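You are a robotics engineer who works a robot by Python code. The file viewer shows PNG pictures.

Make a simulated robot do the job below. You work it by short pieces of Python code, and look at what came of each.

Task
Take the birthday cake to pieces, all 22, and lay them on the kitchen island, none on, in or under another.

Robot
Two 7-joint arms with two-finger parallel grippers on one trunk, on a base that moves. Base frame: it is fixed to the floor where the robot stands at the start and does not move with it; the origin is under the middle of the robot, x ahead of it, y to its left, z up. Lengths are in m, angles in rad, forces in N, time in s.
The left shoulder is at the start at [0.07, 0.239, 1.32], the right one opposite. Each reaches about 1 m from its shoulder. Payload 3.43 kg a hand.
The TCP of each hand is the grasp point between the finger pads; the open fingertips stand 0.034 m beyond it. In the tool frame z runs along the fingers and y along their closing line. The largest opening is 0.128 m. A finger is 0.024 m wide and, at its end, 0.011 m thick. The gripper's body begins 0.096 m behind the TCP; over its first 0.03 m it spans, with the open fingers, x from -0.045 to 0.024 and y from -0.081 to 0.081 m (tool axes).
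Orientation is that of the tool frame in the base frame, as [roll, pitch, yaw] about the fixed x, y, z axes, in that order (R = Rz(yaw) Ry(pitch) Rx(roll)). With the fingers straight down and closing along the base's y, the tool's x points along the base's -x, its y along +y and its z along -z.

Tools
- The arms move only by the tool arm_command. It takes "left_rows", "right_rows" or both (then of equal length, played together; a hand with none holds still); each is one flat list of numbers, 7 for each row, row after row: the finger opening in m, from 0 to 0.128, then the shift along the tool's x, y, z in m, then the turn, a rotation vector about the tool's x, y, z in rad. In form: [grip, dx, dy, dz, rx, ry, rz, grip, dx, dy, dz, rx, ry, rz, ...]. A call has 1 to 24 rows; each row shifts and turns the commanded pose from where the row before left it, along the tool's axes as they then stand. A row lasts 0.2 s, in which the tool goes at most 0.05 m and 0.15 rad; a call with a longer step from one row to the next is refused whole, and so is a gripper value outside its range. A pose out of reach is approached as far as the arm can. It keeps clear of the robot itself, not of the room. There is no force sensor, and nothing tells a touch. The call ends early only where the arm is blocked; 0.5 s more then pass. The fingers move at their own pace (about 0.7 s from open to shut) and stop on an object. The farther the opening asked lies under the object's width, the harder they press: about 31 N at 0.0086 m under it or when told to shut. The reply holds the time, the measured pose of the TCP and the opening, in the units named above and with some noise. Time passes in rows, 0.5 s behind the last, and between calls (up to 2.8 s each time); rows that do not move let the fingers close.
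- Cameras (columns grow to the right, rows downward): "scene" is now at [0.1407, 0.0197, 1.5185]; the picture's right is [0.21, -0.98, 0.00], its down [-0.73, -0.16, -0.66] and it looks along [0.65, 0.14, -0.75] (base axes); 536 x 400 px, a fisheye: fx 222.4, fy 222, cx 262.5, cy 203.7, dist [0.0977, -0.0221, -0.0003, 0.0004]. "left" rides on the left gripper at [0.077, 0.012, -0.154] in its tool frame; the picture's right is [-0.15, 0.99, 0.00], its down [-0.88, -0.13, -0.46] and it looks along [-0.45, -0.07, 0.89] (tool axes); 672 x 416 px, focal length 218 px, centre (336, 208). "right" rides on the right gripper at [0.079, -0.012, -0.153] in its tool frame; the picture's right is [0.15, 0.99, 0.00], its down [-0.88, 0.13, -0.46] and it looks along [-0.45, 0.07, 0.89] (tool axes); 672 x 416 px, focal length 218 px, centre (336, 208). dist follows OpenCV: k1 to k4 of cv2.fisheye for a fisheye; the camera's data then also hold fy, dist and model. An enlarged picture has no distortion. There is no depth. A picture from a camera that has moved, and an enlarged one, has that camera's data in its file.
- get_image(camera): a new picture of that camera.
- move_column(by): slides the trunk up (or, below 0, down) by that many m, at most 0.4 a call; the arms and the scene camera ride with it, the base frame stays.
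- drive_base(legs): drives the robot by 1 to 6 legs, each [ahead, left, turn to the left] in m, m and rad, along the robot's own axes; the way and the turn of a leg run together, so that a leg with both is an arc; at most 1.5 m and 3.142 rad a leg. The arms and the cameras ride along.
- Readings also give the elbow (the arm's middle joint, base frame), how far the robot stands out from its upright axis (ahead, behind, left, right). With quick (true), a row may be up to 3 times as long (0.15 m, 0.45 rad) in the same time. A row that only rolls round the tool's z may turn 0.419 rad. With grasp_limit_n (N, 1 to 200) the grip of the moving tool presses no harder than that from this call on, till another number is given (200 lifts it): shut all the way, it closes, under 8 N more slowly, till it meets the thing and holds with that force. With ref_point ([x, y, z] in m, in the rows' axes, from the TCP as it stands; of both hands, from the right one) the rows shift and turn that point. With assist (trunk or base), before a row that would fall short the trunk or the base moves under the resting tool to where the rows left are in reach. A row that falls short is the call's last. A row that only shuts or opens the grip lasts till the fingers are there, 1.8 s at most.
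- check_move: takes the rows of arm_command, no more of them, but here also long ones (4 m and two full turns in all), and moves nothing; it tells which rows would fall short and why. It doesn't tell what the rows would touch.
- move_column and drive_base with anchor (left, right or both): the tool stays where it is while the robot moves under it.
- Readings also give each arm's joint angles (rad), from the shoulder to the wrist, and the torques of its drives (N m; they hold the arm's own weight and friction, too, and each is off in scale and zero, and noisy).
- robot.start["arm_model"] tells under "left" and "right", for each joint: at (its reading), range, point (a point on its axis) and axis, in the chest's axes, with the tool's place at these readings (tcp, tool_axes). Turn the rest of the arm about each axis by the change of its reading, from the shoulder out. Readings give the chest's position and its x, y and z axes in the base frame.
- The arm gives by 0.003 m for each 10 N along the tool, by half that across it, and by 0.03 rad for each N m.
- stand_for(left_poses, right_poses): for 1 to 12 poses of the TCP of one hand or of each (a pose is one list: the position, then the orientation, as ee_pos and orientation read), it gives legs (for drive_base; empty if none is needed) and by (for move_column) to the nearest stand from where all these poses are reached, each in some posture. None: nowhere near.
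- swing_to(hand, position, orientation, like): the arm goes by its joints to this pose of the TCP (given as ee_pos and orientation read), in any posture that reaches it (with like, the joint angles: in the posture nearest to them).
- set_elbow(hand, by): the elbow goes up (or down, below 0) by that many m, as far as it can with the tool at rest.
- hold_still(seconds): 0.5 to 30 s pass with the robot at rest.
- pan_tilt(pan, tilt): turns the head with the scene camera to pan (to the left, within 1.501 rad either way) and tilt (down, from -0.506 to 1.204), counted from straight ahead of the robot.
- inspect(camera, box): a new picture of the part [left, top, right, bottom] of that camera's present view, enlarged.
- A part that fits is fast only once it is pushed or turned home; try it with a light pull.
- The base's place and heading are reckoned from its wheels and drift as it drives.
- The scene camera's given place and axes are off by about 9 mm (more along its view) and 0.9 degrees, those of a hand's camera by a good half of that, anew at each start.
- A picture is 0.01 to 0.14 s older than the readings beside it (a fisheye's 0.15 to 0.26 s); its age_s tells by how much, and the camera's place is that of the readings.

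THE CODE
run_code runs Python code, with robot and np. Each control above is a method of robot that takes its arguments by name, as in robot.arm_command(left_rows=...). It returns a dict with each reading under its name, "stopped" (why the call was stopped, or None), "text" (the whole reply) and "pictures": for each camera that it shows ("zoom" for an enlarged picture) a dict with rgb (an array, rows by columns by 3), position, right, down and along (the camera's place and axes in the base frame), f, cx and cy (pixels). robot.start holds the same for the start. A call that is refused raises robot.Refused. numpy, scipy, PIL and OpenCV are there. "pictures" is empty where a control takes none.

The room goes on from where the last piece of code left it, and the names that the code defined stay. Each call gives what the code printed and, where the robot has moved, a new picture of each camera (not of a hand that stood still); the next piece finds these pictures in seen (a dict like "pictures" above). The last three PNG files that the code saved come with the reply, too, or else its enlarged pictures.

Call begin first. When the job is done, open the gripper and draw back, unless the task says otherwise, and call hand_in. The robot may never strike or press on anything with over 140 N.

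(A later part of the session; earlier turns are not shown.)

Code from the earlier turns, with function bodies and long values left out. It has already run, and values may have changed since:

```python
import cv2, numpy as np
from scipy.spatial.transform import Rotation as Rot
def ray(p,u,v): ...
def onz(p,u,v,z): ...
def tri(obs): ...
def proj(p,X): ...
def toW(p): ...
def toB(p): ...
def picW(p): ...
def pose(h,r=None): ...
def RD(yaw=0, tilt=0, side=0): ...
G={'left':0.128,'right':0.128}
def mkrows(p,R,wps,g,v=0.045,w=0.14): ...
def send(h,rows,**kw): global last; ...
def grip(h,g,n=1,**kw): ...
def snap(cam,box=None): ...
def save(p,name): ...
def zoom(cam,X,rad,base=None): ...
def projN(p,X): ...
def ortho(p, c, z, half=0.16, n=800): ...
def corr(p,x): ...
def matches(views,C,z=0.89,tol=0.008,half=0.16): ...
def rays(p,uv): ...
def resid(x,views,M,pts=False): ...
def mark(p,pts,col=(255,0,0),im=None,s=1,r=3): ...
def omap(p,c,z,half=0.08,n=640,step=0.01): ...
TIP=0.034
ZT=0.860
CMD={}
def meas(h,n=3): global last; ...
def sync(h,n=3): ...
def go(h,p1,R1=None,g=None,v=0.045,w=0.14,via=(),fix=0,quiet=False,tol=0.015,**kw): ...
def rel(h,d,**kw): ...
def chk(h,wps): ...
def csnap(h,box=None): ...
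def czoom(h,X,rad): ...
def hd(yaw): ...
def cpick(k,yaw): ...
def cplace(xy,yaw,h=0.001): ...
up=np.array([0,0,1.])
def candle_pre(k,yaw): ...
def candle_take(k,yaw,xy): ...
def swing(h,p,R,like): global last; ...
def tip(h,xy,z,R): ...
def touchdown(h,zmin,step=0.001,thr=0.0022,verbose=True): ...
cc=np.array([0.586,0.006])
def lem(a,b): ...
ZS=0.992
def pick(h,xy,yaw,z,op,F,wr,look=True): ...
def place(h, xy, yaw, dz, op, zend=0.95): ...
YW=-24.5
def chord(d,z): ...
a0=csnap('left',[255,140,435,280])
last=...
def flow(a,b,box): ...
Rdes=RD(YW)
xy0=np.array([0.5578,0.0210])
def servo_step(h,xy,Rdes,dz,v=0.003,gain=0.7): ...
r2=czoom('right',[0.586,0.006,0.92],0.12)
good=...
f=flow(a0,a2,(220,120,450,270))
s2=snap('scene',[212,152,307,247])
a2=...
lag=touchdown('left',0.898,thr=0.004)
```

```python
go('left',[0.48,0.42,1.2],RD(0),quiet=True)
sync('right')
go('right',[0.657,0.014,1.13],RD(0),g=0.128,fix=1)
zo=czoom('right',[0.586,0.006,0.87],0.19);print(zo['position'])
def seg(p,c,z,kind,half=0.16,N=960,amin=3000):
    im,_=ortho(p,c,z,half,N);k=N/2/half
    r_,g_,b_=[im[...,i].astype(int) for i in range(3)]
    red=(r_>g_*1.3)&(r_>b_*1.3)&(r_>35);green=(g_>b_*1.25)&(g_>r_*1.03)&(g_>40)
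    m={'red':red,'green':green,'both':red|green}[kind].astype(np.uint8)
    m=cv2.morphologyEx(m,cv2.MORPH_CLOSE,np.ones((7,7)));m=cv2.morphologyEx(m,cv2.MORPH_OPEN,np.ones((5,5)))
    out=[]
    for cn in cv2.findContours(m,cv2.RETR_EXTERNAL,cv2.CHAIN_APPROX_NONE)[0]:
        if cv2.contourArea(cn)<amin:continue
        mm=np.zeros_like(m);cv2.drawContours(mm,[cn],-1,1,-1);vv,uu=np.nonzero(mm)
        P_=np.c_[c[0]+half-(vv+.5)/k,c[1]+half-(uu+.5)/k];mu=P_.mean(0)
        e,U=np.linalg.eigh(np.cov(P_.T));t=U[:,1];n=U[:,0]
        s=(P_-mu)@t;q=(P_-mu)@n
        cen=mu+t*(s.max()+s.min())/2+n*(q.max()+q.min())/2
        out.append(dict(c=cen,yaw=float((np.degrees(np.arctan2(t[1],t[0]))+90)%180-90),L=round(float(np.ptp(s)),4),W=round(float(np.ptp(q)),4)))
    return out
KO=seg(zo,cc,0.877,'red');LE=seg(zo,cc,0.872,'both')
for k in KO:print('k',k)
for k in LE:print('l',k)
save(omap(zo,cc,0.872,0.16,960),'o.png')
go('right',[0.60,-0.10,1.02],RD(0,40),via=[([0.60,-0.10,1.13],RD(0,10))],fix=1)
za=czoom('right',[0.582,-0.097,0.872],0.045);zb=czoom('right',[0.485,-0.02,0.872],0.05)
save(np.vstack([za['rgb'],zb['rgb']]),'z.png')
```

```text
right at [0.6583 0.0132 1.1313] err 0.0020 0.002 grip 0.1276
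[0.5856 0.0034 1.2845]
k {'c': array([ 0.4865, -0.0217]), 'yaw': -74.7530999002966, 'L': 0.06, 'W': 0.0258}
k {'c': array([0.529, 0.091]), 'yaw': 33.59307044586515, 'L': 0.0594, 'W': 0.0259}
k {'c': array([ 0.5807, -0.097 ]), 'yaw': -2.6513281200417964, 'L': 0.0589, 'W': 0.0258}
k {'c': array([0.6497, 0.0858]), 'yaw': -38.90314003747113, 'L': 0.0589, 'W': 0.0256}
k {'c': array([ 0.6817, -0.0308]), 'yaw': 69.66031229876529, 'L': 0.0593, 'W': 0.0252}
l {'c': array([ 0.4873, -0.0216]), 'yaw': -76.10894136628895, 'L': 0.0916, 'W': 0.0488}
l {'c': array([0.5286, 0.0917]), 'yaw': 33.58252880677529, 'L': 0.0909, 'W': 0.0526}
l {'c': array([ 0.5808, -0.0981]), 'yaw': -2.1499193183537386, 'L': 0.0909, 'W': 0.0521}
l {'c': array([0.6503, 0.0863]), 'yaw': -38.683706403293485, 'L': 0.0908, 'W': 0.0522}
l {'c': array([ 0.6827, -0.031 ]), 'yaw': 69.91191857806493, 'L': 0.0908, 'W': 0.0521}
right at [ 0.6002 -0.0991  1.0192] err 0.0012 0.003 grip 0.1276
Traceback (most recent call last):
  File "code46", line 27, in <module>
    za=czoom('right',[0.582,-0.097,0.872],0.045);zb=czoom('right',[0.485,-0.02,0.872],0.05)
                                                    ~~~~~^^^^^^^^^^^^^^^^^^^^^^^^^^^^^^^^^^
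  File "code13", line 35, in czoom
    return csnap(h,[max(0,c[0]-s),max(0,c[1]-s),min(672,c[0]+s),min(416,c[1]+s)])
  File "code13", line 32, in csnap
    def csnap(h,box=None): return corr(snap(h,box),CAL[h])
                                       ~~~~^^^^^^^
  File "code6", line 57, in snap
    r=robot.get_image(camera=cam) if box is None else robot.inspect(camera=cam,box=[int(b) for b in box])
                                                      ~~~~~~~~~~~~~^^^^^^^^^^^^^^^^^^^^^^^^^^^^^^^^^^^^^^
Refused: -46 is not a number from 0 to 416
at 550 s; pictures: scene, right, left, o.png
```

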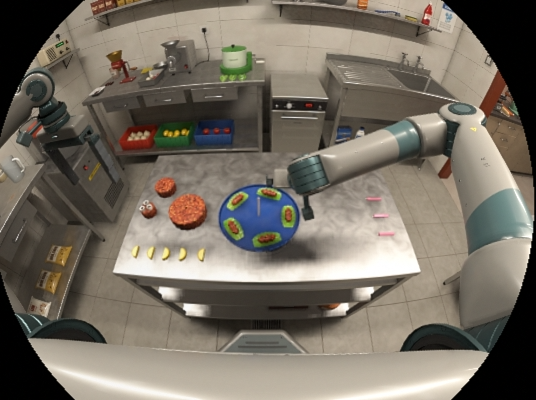

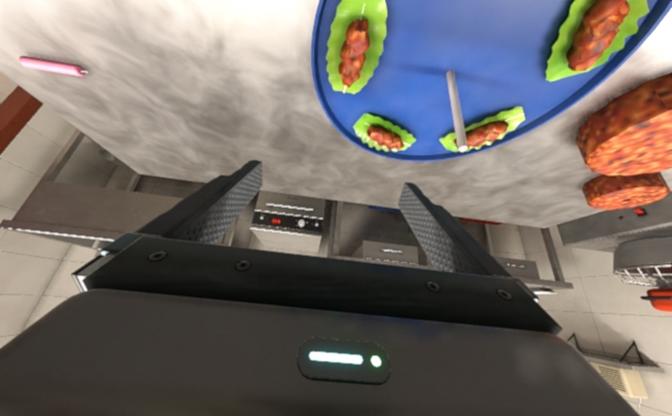

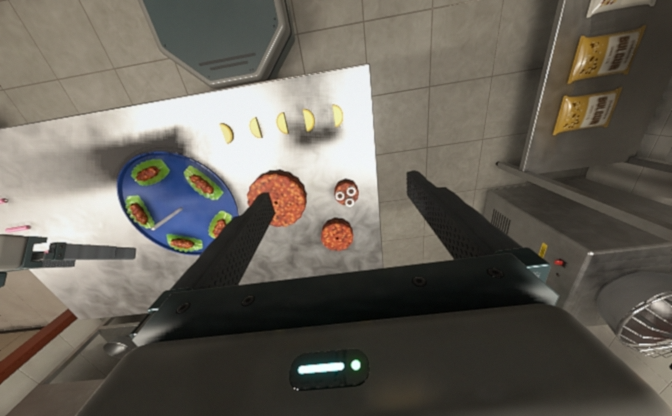

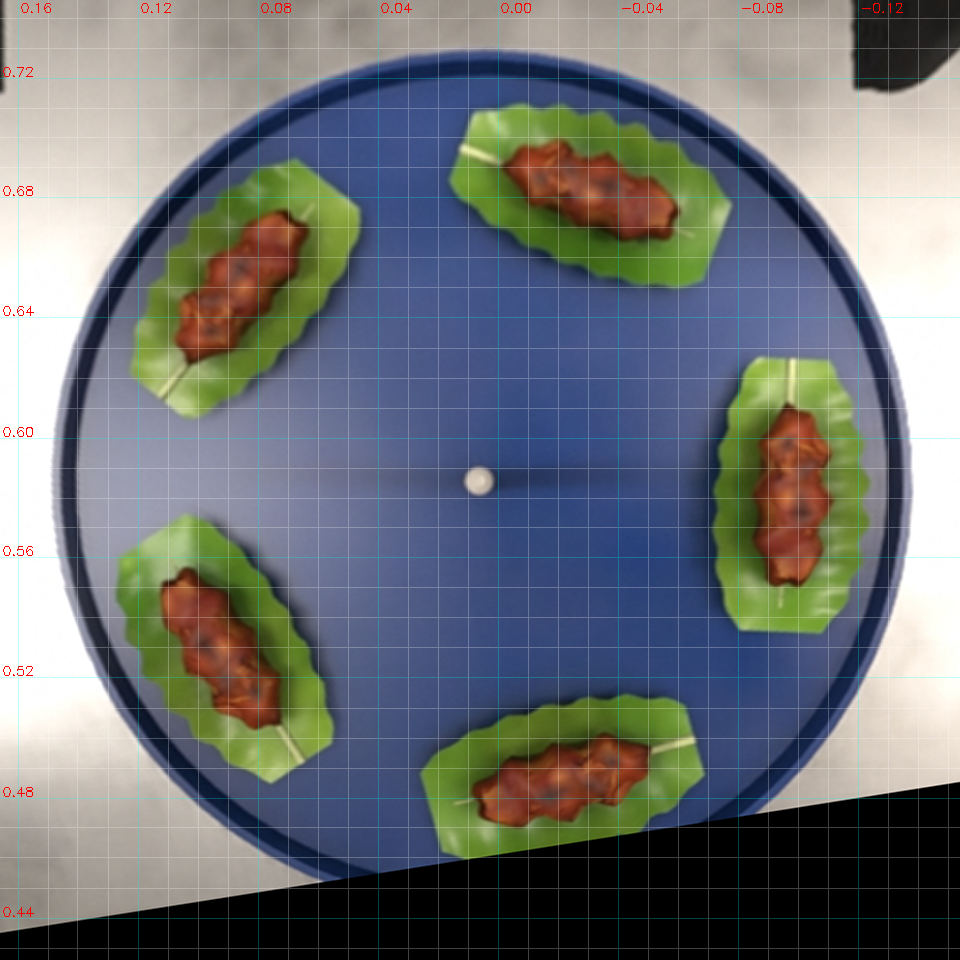

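```python
go('right',[0.50,-0.098,0.935],RD(0,40),via=[([0.50,-0.098,1.0],RD(0,40))],v=0.03,fix=1)
za=czoom('right',[0.58,-0.097,0.872],0.04);print(za['position'])
l=LE[2];t=hd(l['yaw']);n=hd(l['yaw']+90);c3=np.r_[l['c'],0]
im=mark(za,[c3+n*s+zz*up for s in(-0.026,0.026) for zz in(0.866,0.871,0.876,0.881)],(255,0,0),s=2)
im=mark(za,[c3-t*0.0455+n*s+zz*up for s in(-0.014,0,0.014) for zz in(0.866,0.871,0.876)],(0,0,255),im=im,s=2)
save(im,'z.png')
```

```text
right at [ 0.5001 -0.098   0.9354] err 0.0004 0.007 grip 0.1276
[ 0.3453 -0.1054  1.008 ]
at 555 s; pictures: scene, right, z.png
```

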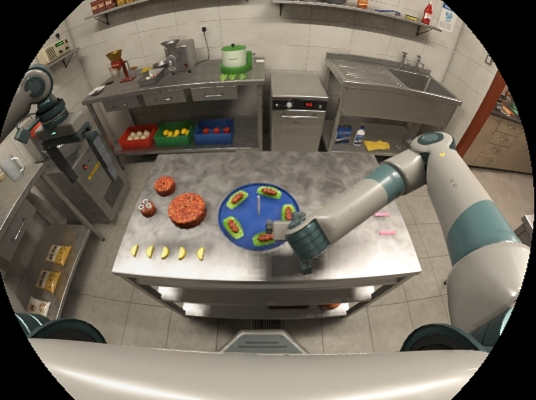

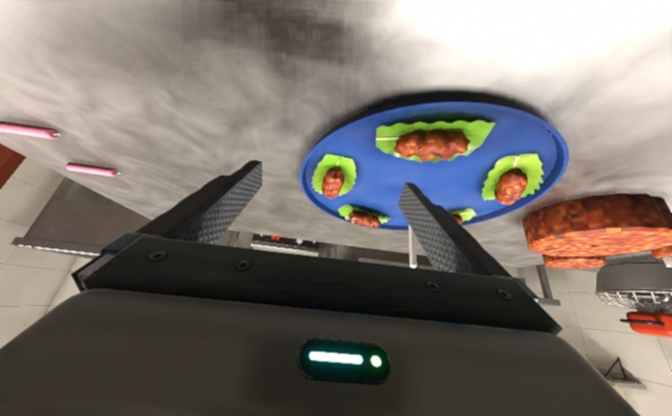

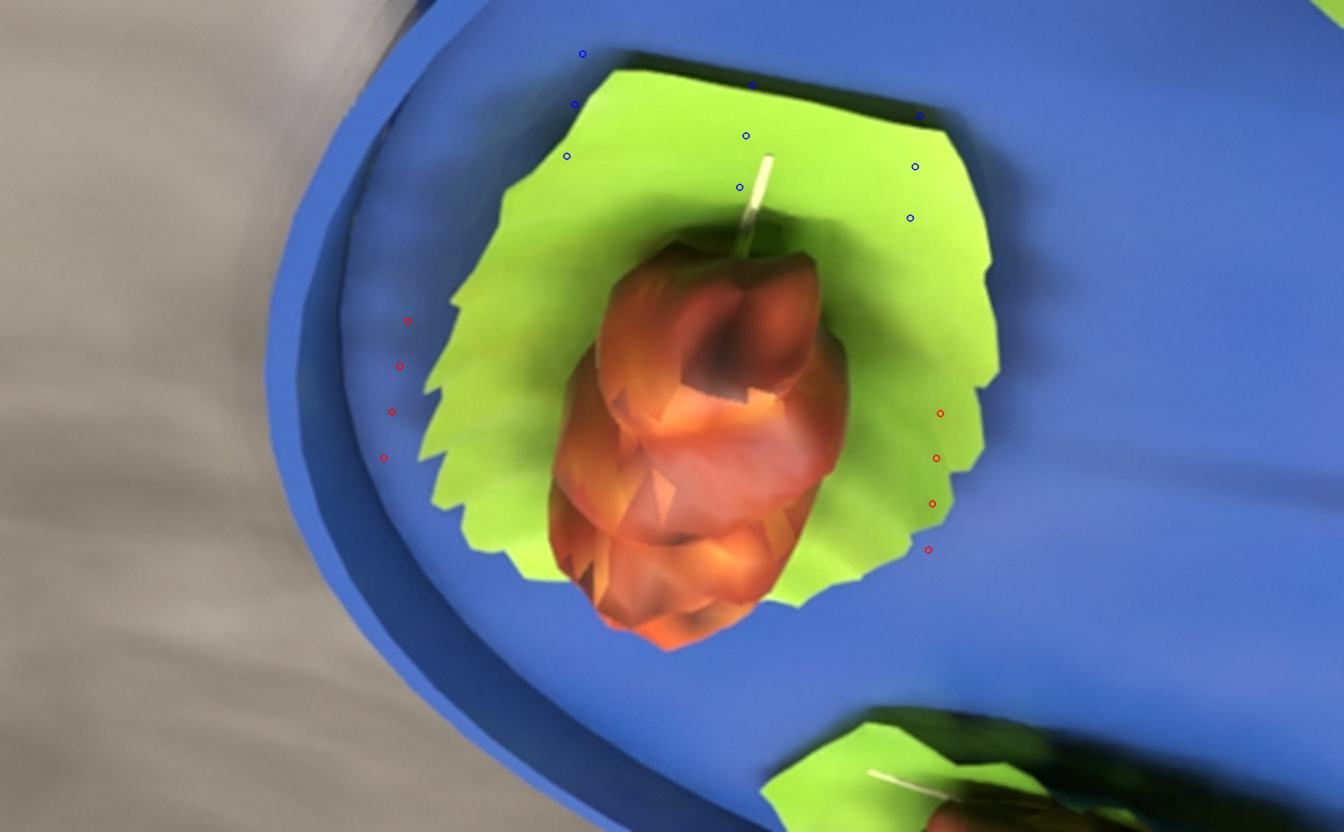

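```python
def hover(h,o,kind,zobj,op,zh=0.915):
    yaw=(o['yaw']+45)%180-45
    R=RD(yaw);p=tip(h,o['c'],zh,R);p0=CMD[h][0]
    go(h,np.r_[p[:2],ZS+TIP],R,g=op,via=[(np.r_[p0[:2],max(p0[2],ZS+TIP)],None)],quiet=True)
    go(h,p,R,v=0.025,fix=1,quiet=True)
    pm,Rm=meas(h,3)
    a=czoom(h,np.r_[o['c'],zobj],0.065)
    # use the averaged pose
    dR=Rm@a['R'].T;a['position']=pm+dR@(a['position']-a['tcp'])
    for k in('right','down','along'):a[k]=dR@a[k]
    s=[x for x in seg(a,o['c'],zobj,kind,half=0.06,N=480) if np.linalg.norm(x['c']-o['c'])<0.015]
    print('was',o,'\nnow',s)
    return a,s,yaw
rel('right',[0,0,0.08],quiet=True)
a,s,yaw=hover('right',KO[2],'red',0.877,0.036)
save(np.hstack([a['rgb'],omap(a,KO[2]['c'],0.877,0.06,416)]),'z.png')
```

```text
was {'c': array([ 0.5807, -0.097 ]), 'yaw': -2.6513281200417964, 'L': 0.0589, 'W': 0.0258} 
now [{'c': array([ 0.5796, -0.0965]), 'yaw': -2.0990971323506074, 'L': 0.0614, 'W': 0.0248}]
at 563 s; pictures: scene, right, z.png
```

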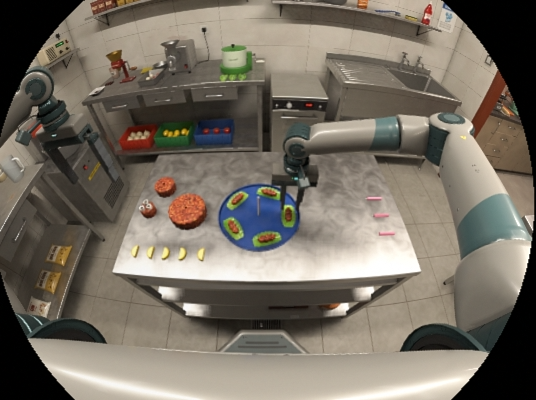

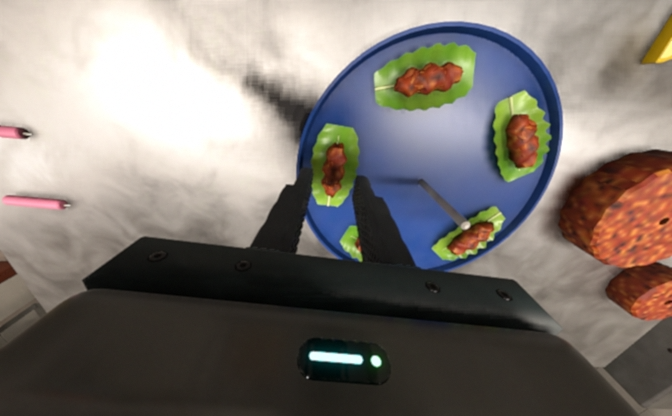

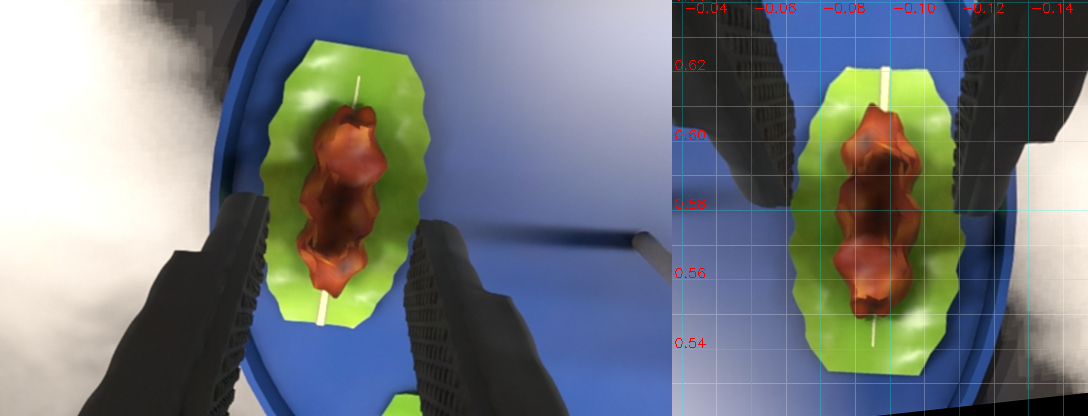

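```python
R=RD(yaw);p=tip('right',(0.580,-0.0967),0.880,R)
go('right',p,R,v=0.008,fix=1)
lag=touchdown('right',0.8725+TIP,thr=0.0018)
if lag>0.0018: rel('right',[0,0,lag+0.001])
a=czoom('right',[0.58,-0.097,0.877],0.05)
s1=snap('scene',[265,190,315,240])
zg=meas('right')[0][2]-TIP
print(zg,grip('right',0.0,n=2,grasp_limit_n=8))
rel('right',[0,0,0.025],v=0.006)
b=czoom('right',[0.58,-0.097,0.89],0.05)
s2=snap('scene',[265,190,315,240])
save(np.hstack([a['rgb'],b['rgb']]),'z.png');save(np.hstack([s1['rgb'],s2['rgb']]),'s.png')
```

```text
right at [ 0.5804 -0.0951  0.9142] err 0.0016 0.009 grip 0.0356
[(0.8802, 0.0009, 24.89), (0.8775, -0.0008, 25.2), (0.8765, -0.0008, 25.14), (0.8763, -0.0, 24.88), (0.8768, 0.0015, 24.42), (0.8768, 0.0025, 22.91)]
right at [ 0.5828 -0.0961  0.9117] err 0.0028 0.008 grip 0.0358
0.8781 0.0243
right at [ 0.5814 -0.0966  0.9361] err 0.0015 0.009 grip 0.0243
at 579 s; pictures: scene, right, z.png, s.png
```

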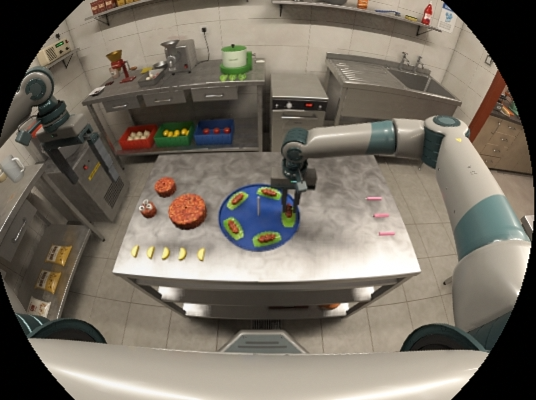

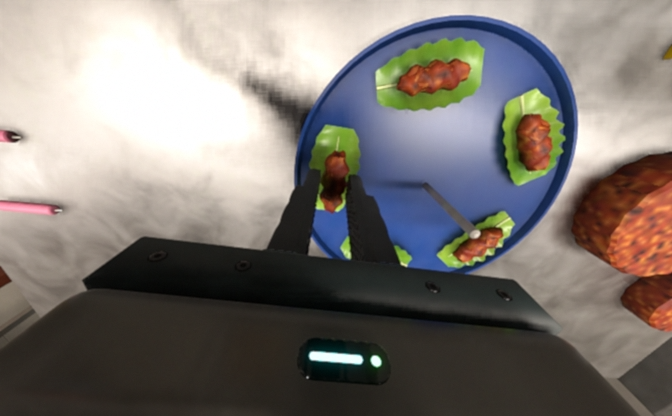

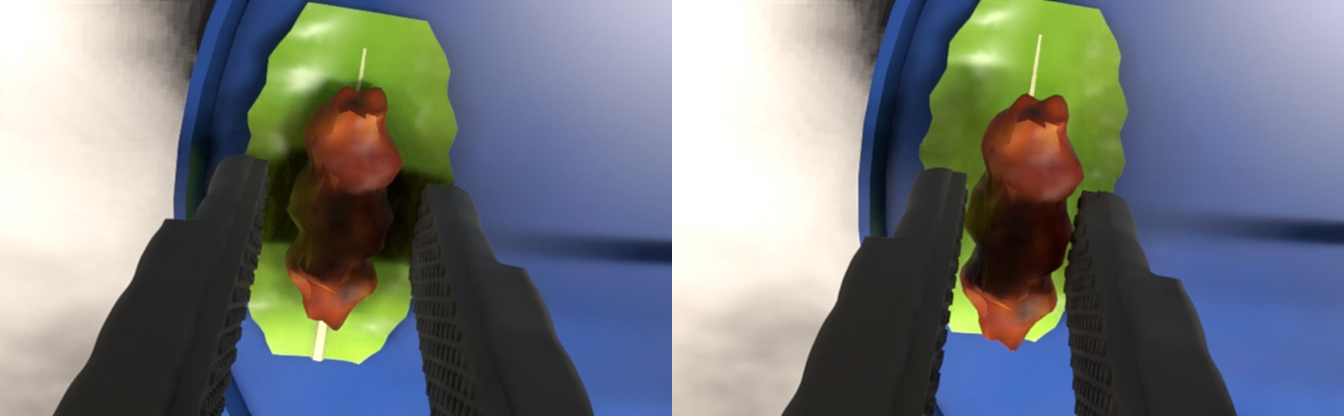

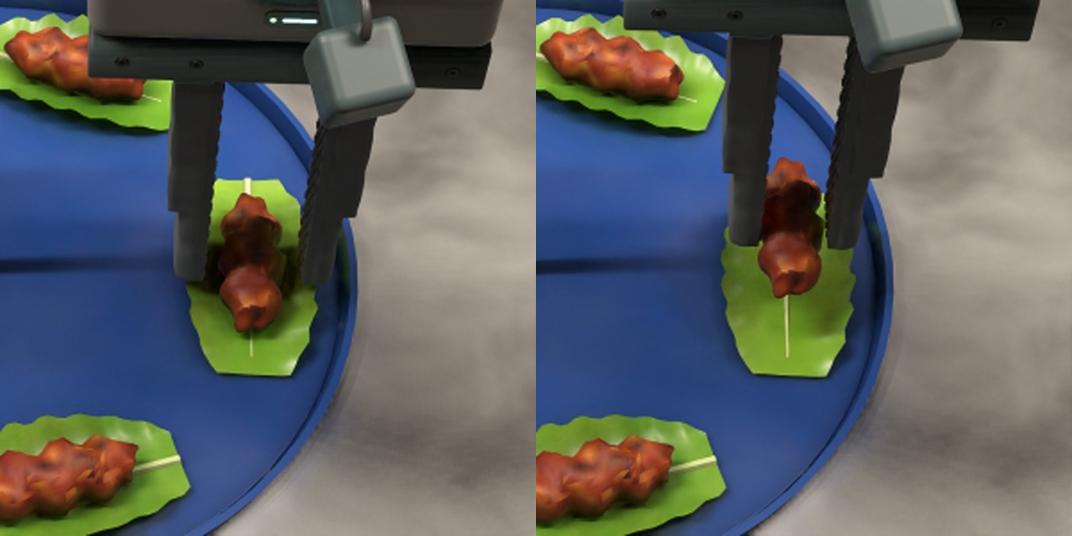

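```python
def place2(h,xy,yaw,dz,op,zend=0.95,under=0.004,thr=0.002):
    R=RD(yaw);p=tip(h,xy,ZT+dz+0.003,R)
    w0=last[h+'_grip_width'];p0=CMD[h][0]
    go(h,p+0.03*up,R,via=[(np.r_[p0[:2],ZS+TIP],None),(np.r_[p[:2],ZS+TIP],R)],v=0.03,quiet=True)
    go(h,p,R,v=0.01,fix=1,quiet=True)
    w=last[h+'_grip_width']
    if abs(w-w0)>0.003: raise RuntimeError('grip changed %f %f'%(w0,w))
    lag=touchdown(h,max(ZT+dz-under,ZT-0.001)+TIP,thr=thr)
    if lag>thr: rel(h,[0,0,lag-0.0005],quiet=True)
    grip(h,w+0.005,n=2);grip(h,op,n=2)
    a=czoom(h,np.r_[xy,ZT+0.008],0.055)
    rel(h,[0,0,0.025],v=0.01,quiet=True)
    go(h,np.r_[p[:2],zend+TIP],R,v=0.035,quiet=True)
    return a
KX=[0.74,0.66,0.58,0.50,0.42]
print(chk('right',[([0.74,-0.335,1.03],RD(90)),([0.74,-0.335,0.9],RD(90)),([0.74,-0.22,0.9],RD(90)),([0.42,-0.22,0.9],RD(90))]))
c=place2('right',(KX[0],-0.335),90,zg-0.867,0.04);save(c,'z.png')
```

```text
every row is in reach
[(0.8721, 0.0003, 27.94), (0.8715, 0.0007, 27.93), (0.8714, 0.0016, 28.14), (0.8704, 0.0016, 26.39), (0.8704, 0.0026, 25.99)]
at 598 s; pictures: scene, right, z.png
```

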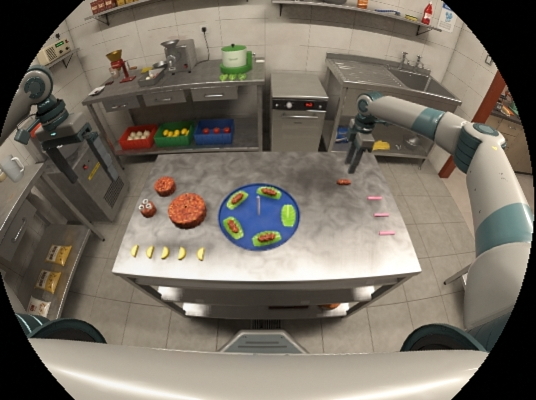

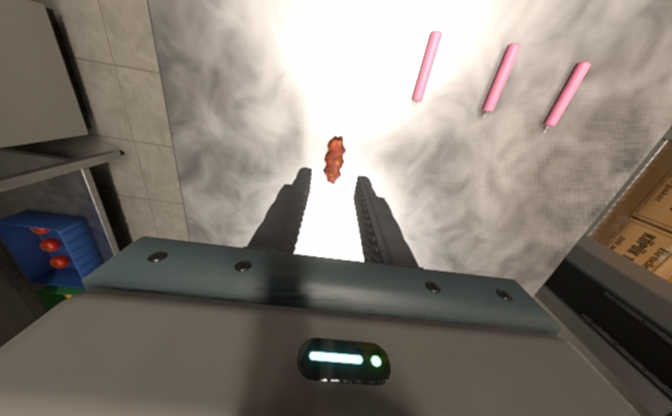

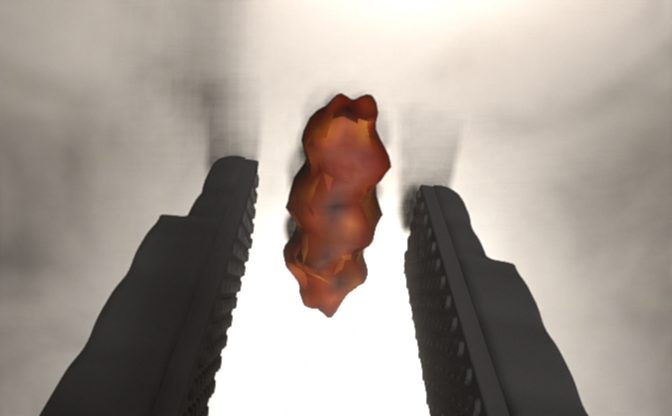

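```python
def kofte(i,x):
    h='right'
    a,s,yaw=hover(h,KO[i],'red',0.877,0.037)
    assert len(s)==1 and np.linalg.norm(s[0]['c']-KO[i]['c'])<0.005
    c=(s[0]['c']+KO[i]['c'])/2
    R=RD(yaw)
    go(h,tip(h,c,0.882,R),R,v=0.008,fix=1,quiet=True)
    go(h,tip(h,c,0.8772,R),R,v=0.002,quiet=True)
    pm=meas(h)[0]
    if pm[2]-TIP>0.8783: rel(h,[0,0,-0.001],quiet=True);pm=meas(h)[0]
    zg=pm[2]-TIP
    w=grip(h,0.0,n=2,grasp_limit_n=8);print('zg',zg,pm[:2]-c,'w',w)
    assert 0.019<w<0.028
    rel(h,[0,0,0.025],v=0.006,quiet=True)
    b=czoom(h,np.r_[c,0.90],0.055);print('w lifted',last['right_grip_width'])
    assert abs(last['right_grip_width']-w)<0.002
    d=place2(h,(x,-0.335),90,zg-0.8677,0.04,under=0.003)
    return np.hstack([b['rgb'],d['rgb']])
ims=[kofte(4,KX[1]),kofte(3,KX[2])]
save(np.vstack(ims),'z.png')
```

```text
was {'c': array([ 0.6817, -0.0308]), 'yaw': 69.66031229876529, 'L': 0.0593, 'W': 0.0252} 
now [{'c': array([ 0.6813, -0.0303]), 'yaw': 70.00867417828451, 'L': 0.062, 'W': 0.0249}]
zg 0.8771333333333332 [-0.0013 -0.0002] w 0.0242
w lifted 0.0242
[(0.8717, 0.0011, 24.78), (0.8709, 0.0013, 25.1), (0.8694, 0.0008, 25.18), (0.8693, 0.0017, 23.62), (0.8693, 0.0027, 23.27)]
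was {'c': array([0.6497, 0.0858]), 'yaw': -38.90314003747113, 'L': 0.0589, 'W': 0.0256} 
now [{'c': array([0.6514, 0.0874]), 'yaw': -38.8857901738387, 'L': 0.0608, 'W': 0.0253}]
zg 0.8775999999999998 [-0.0014  0.0006] w 0.0246
w lifted 0.0246
[(0.8705, -0.0012, 21.14), (0.8699, -0.0008, 21.55), (0.8691, -0.0006, 21.25), (0.869, 0.0003, 20.66), (0.8689, 0.0012, 19.61), (0.8689, 0.0022, 18.89)]
at 670 s; pictures: scene, right, z.png
```

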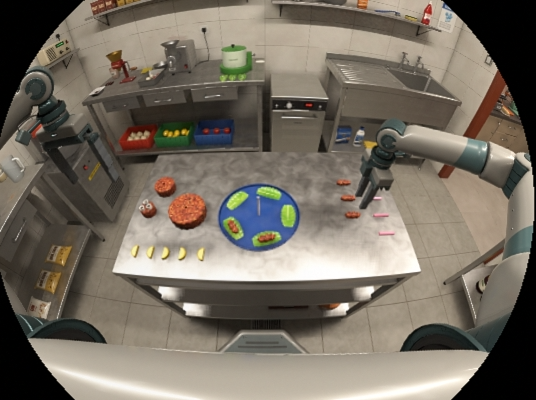

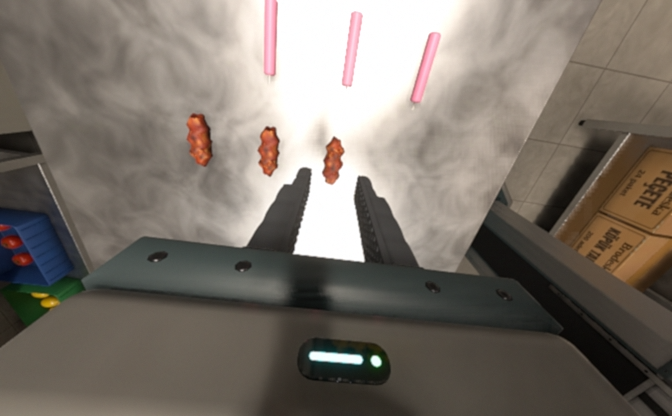

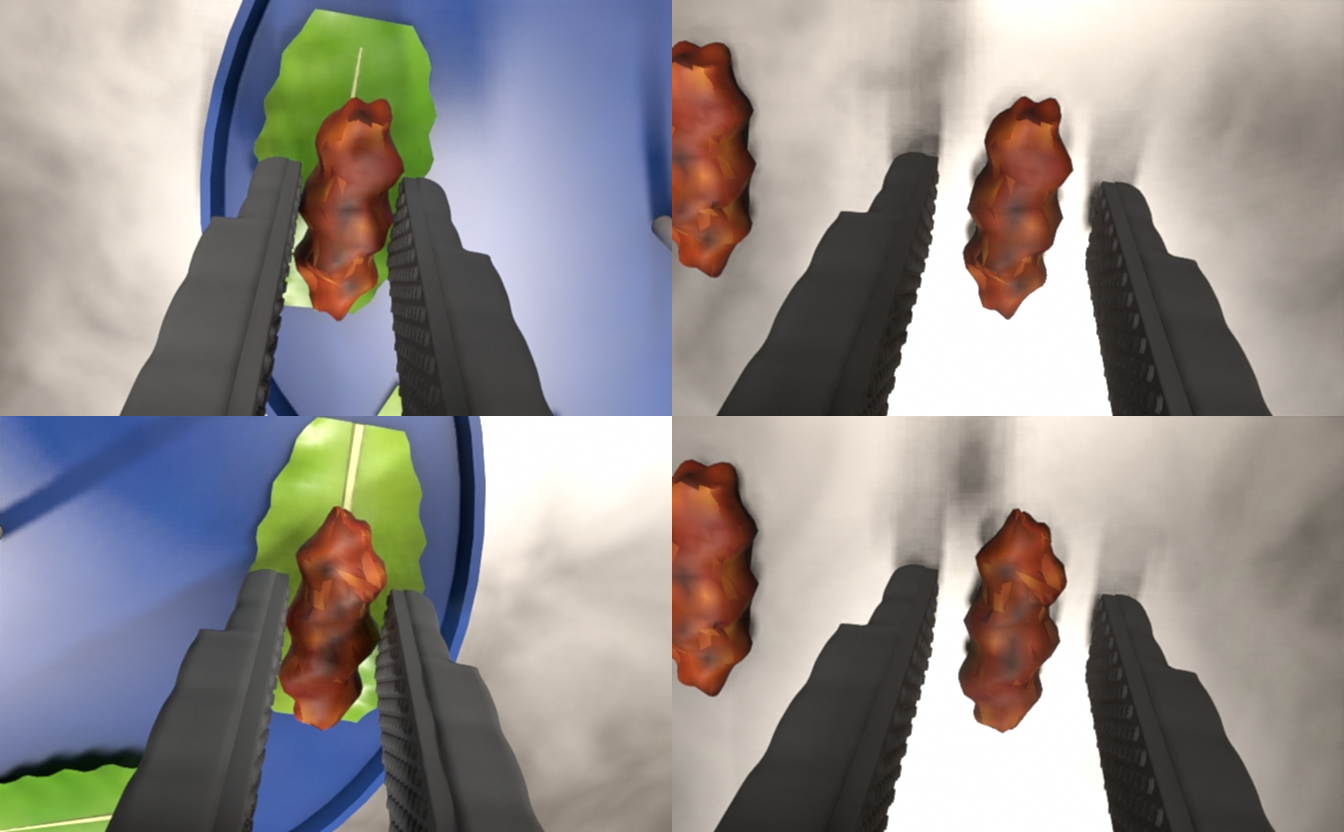

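```python
ims=[kofte(1,KX[3]),kofte(0,KX[4])]
save(np.vstack(ims),'z.png')
rel('right',[0,0,0.08],quiet=True)
go('right',[0.657,0.014,1.13],RD(0),g=0.128,fix=1)
zo=czoom('right',[0.586,0.006,0.87],0.22)
LE=seg(zo,cc,0.874,'green')
for k in LE:print('l',k)
save(omap(zo,cc,0.874,0.16,960),'o.png')
```

```text
was {'c': array([0.529, 0.091]), 'yaw': 33.59307044586515, 'L': 0.0594, 'W': 0.0259} 
now [{'c': array([0.5299, 0.0931]), 'yaw': 34.3972298221276, 'L': 0.0606, 'W': 0.0249}]
zg 0.8771999999999999 [-0.0003  0.0004] w 0.0245
w lifted 0.0245
right at [ 0.4967 -0.3357  0.9408] err 0.0055 0.010 grip 0.0245
[(0.8715, 0.0006, 18.31), (0.8697, -0.0002, 18.15), (0.8692, 0.0003, 18.17), (0.8699, 0.002, 17.15)]
was {'c': array([ 0.4865, -0.0217]), 'yaw': -74.7530999002966, 'L': 0.06, 'W': 0.0258} 
now [{'c': array([ 0.4857, -0.0196]), 'yaw': -74.76382058618614, 'L': 0.061, 'W': 0.0248}]
zg 0.8760999999999999 [0.0011 0.0001] w 0.0247
w lifted 0.0249
right at [ 0.4228 -0.3342  0.9322] err 0.0043 0.011 grip 0.0249
[(0.8698, 0.0, 15.47), (0.8695, 0.0007, 14.91), (0.8684, 0.0006, 14.96), (0.8679, 0.0011, 14.66), (0.8679, 0.0021, 14.29)]
right at [0.6561 0.0134 1.13  ] err 0.0011 0.006 grip 0.1277
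l {'c': array([ 0.491 , -0.0199]), 'yaw': -74.96941001993125, 'L': 0.0909, 'W': 0.0514}
l {'c': array([0.5296, 0.092 ]), 'yaw': 33.69399695080557, 'L': 0.0906, 'W': 0.0527}
l {'c': array([ 0.5812, -0.0966]), 'yaw': -2.108225208207159, 'L': 0.0907, 'W': 0.0524}
l {'c': array([0.6501, 0.0866]), 'yaw': -38.75461633421668, 'L': 0.0907, 'W': 0.0527}
l {'c': array([ 0.683 , -0.0299]), 'yaw': 69.93069504987125, 'L': 0.0906, 'W': 0.0526}
at 747 s; pictures: scene, right, z.png, o.png
```

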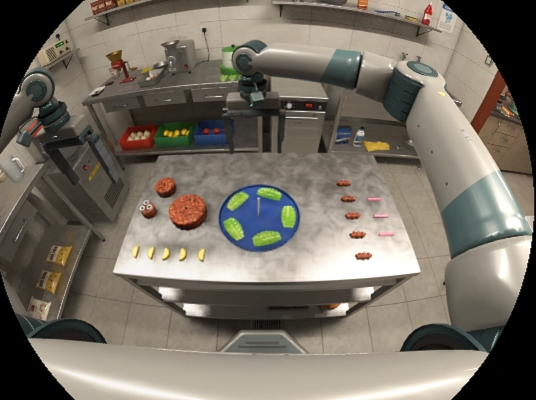

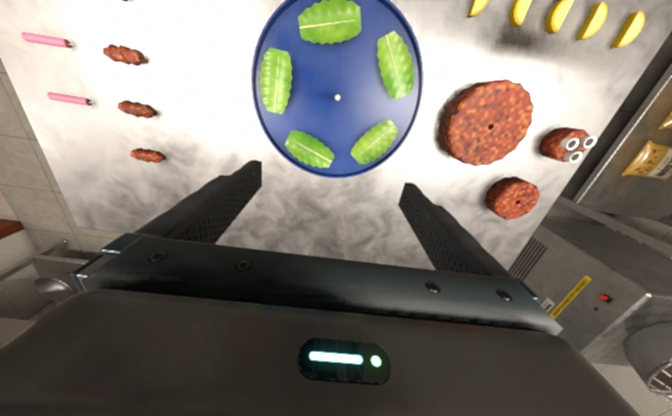

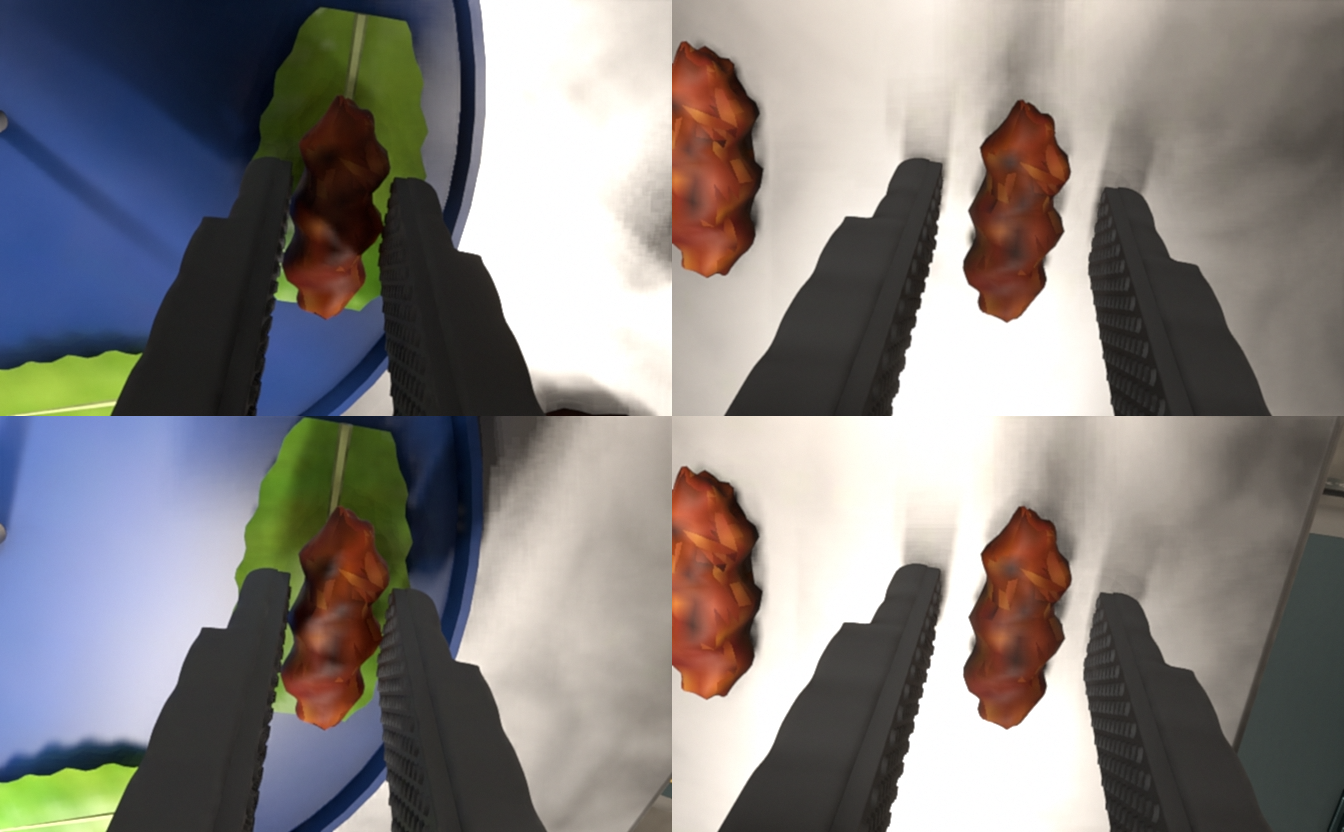

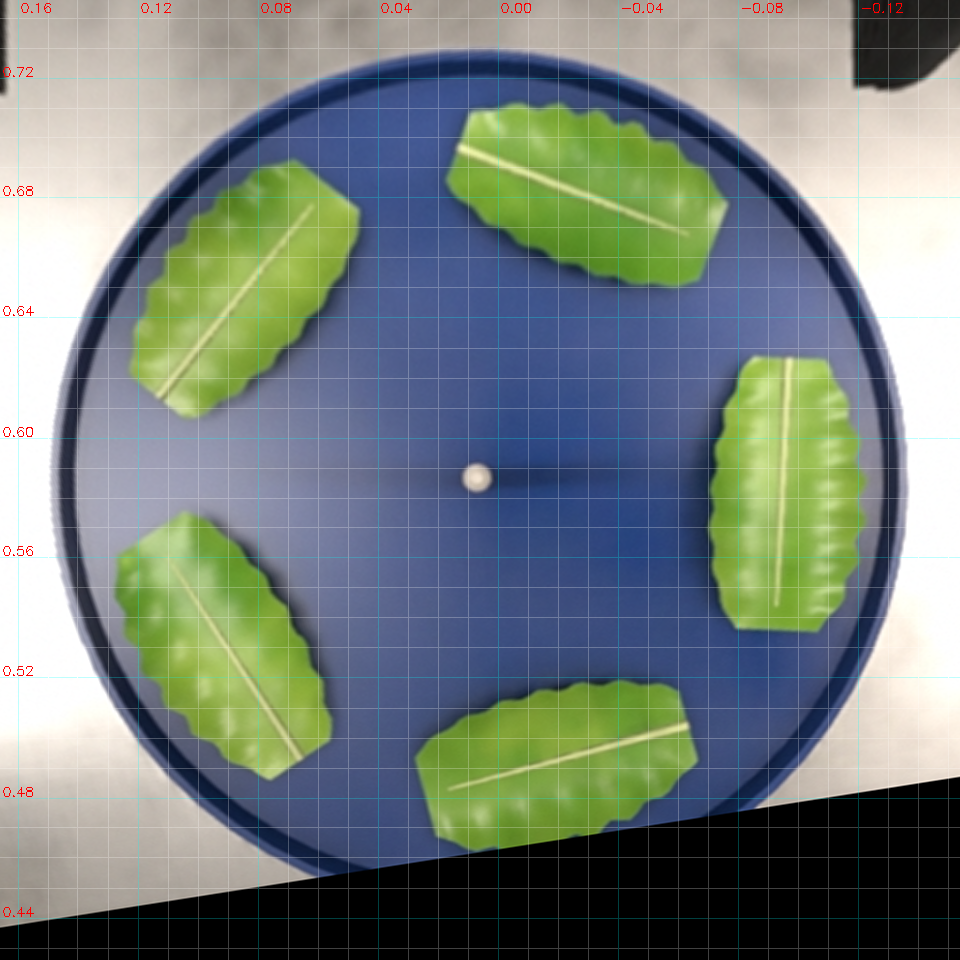

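```python
def leaf_down(i):
    h='right';o=dict(LE[i]);o['yaw']+=90
    a,s,yaw=hover(h,o,'green',0.873,0.103)
    assert len(s)==1 and np.linalg.norm(s[0]['c']-o['c'])<0.006
    c=s[0]['c'];yaw=(s[0]['yaw']+90+45)%180-45 if abs(((s[0]['yaw']+90+45)%180-45)-yaw)<5 else yaw
    inn=(cc-c)/np.linalg.norm(cc-c);c=c+0.0005*inn
    R=RD(yaw)
    go(h,tip(h,c,0.880,R),R,v=0.008,fix=2,quiet=True)
    go(h,tip(h,c,0.869,R),R,v=0.003,quiet=True)
    lag=touchdown(h,0.861+TIP,thr=0.002)
    zc=meas(h)[0][2]-TIP
    b=czoom(h,np.r_[c,0.87],0.075)
    return c,yaw,lag,zc,a,b
c,yaw,lag,zc,a,b=leaf_down(2);print(c,yaw,lag,zc)
save(np.hstack([a['rgb'],b['rgb']]),'z.png');save(snap('scene',[262,190,317,245]),'s.png')
```

```text
was {'c': array([ 0.5812, -0.0966]), 'yaw': 87.89177479179284, 'L': 0.0907, 'W': 0.0524} 
now [{'c': array([ 0.5816, -0.0949]), 'yaw': -1.992289887537254, 'L': 0.0895, 'W': 0.0515}]
[(0.8672, 0.0008, 25.12), (0.8657, 0.0003, 24.9), (0.8645, 0.0001, 24.52), (0.8645, 0.0011, 23.28), (0.8645, 0.0021, 22.46)]
[ 0.5816 -0.0944] 88.00771011246275 0.002066666666666661 0.8644999999999998
at 770 s; pictures: scene, right, z.png, s.png
```

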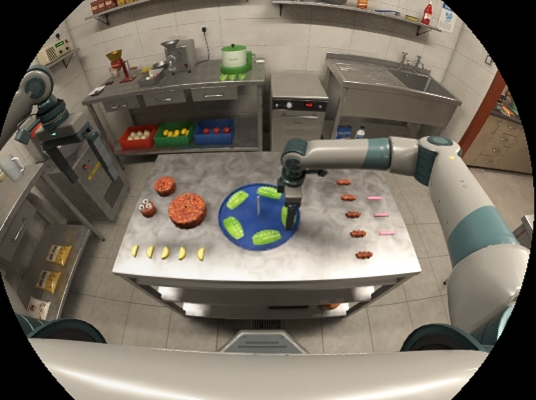

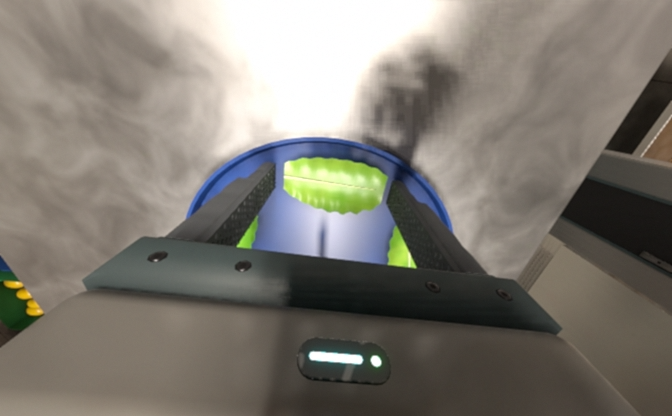

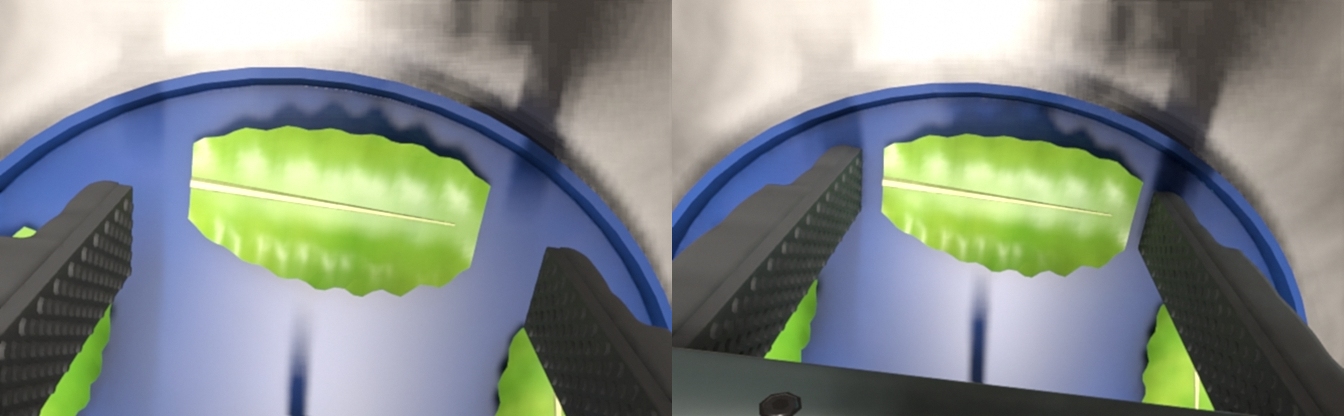

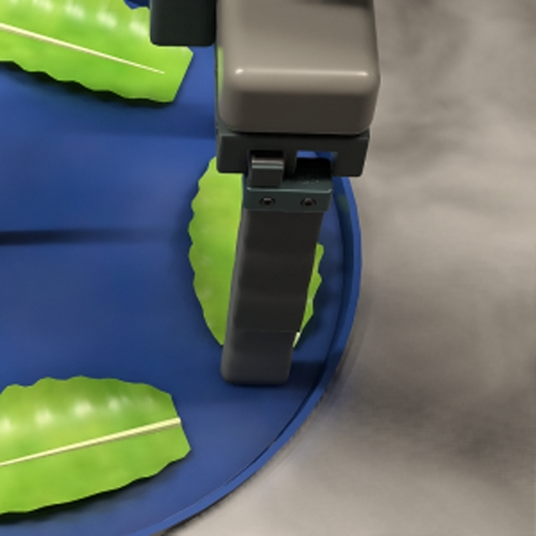

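```python
rel('right',[0,0,lag+0.0003],quiet=True)
zg=meas('right')[0][2]-TIP
print(zg,grip('right',0.075,n=3,grasp_limit_n=5),grip('right',0.075,n=3))
b1=csnap('right',[255,130,415,230])
rel('right',[0,0,0.006],v=0.002);rel('right',[0,0,0.014],v=0.005)
b2=csnap('right',[255,130,415,230])
save(np.hstack([b1['rgb'],b2['rgb']]),'z.png');save(snap('scene',[262,190,317,245]),'s.png')
```

```text
0.8644999999999998 0.0917 0.0917
right at [ 0.583  -0.0953  0.9045] err 0.0025 0.011 grip 0.0917
right at [ 0.5831 -0.0968  0.9192] err 0.0031 0.011 grip 0.0917
at 777 s; pictures: scene, right, z.png, s.png
```

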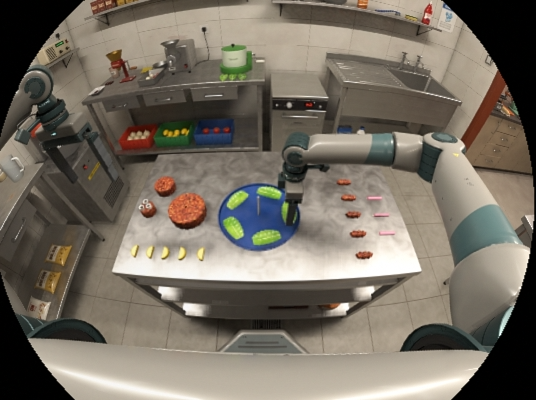

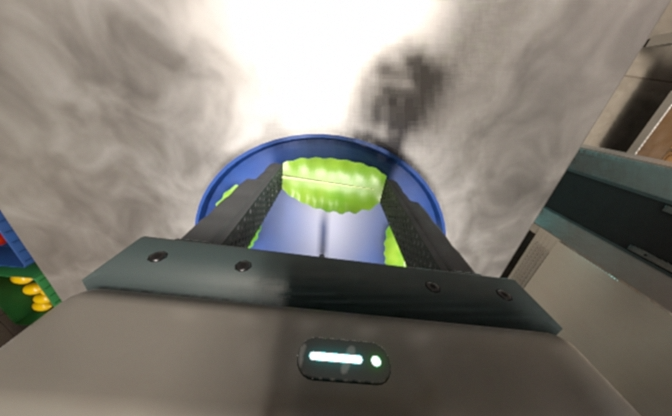

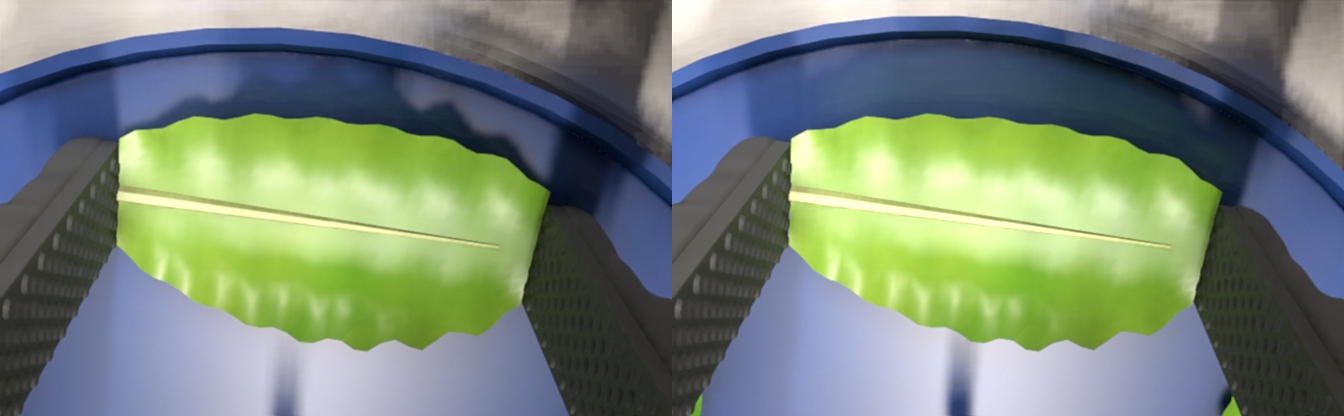

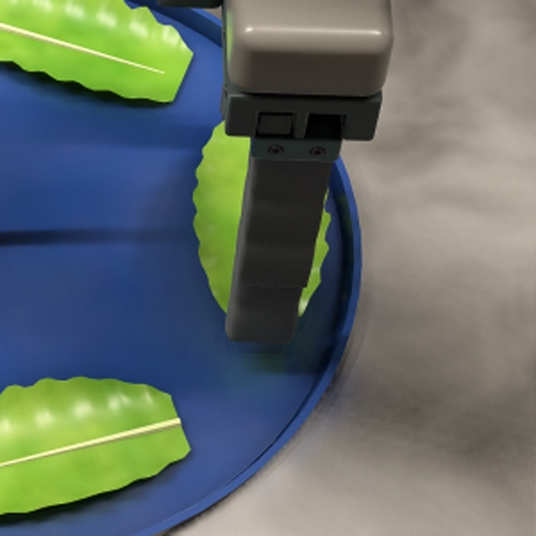

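```python
d0=place2('right',(KX[0],-0.222),0,0.0,0.104)
def leaf(i,x):
    h='right'
    c,yaw,lag,zc,a,b=leaf_down(i);print(c,yaw,lag,zc)
    if not zc<0.8662: save(np.hstack([a['rgb'],b['rgb']]),'z.png');raise RuntimeError('stopped high')
    rel(h,[0,0,max(lag,0)+0.0003],quiet=True)
    zg=meas(h)[0][2]-TIP
    grip(h,0.075,n=3,grasp_limit_n=5);w=grip(h,0.075,n=3);print(zg,w)
    assert 0.087<w<0.095
    rel(h,[0,0,0.006],v=0.002,quiet=True);rel(h,[0,0,0.014],v=0.005,quiet=True)
    b2=csnap(h,[255,130,415,230])
    assert abs(last['right_grip_width']-w)<0.0015
    d=place2(h,(x,-0.222),0,max(0,zg-0.8645),0.104)
    return np.hstack([b2['rgb'],d['rgb']])
im=leaf(4,KX[1])
save(np.vstack([np.hstack([d0['rgb'],d0['rgb']*0]),im]),'z.png')
```

```text
[(0.8637, -0.0001, 28.2), (0.8615, -0.0013, 28.06), (0.8615, -0.0003, 28.12), (0.8599, -0.0009, 28.22)]
was {'c': array([ 0.683 , -0.0299]), 'yaw': 159.93069504987125, 'L': 0.0906, 'W': 0.0526} 
now [{'c': array([ 0.6828, -0.0298]), 'yaw': 69.65382772987397, 'L': 0.0893, 'W': 0.0523}]
[(0.8665, 0.0004, 27.84), (0.8651, 0.0, 27.74), (0.8638, -0.0003, 27.52), (0.8637, 0.0006, 27.01), (0.8637, 0.0016, 25.93), (0.8637, 0.0026, 24.58)]
[ 0.6823 -0.0296] -20.346172270126033 0.0026333333333333764 0.8636999999999999
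0.8636999999999999 0.0916
[(0.8618, -0.0002, 25.54), (0.8619, 0.0009, 25.44), (0.8595, -0.0005, 25.65), (0.8603, 0.0013, 25.62)]
at 835 s; pictures: scene, right, z.png
```

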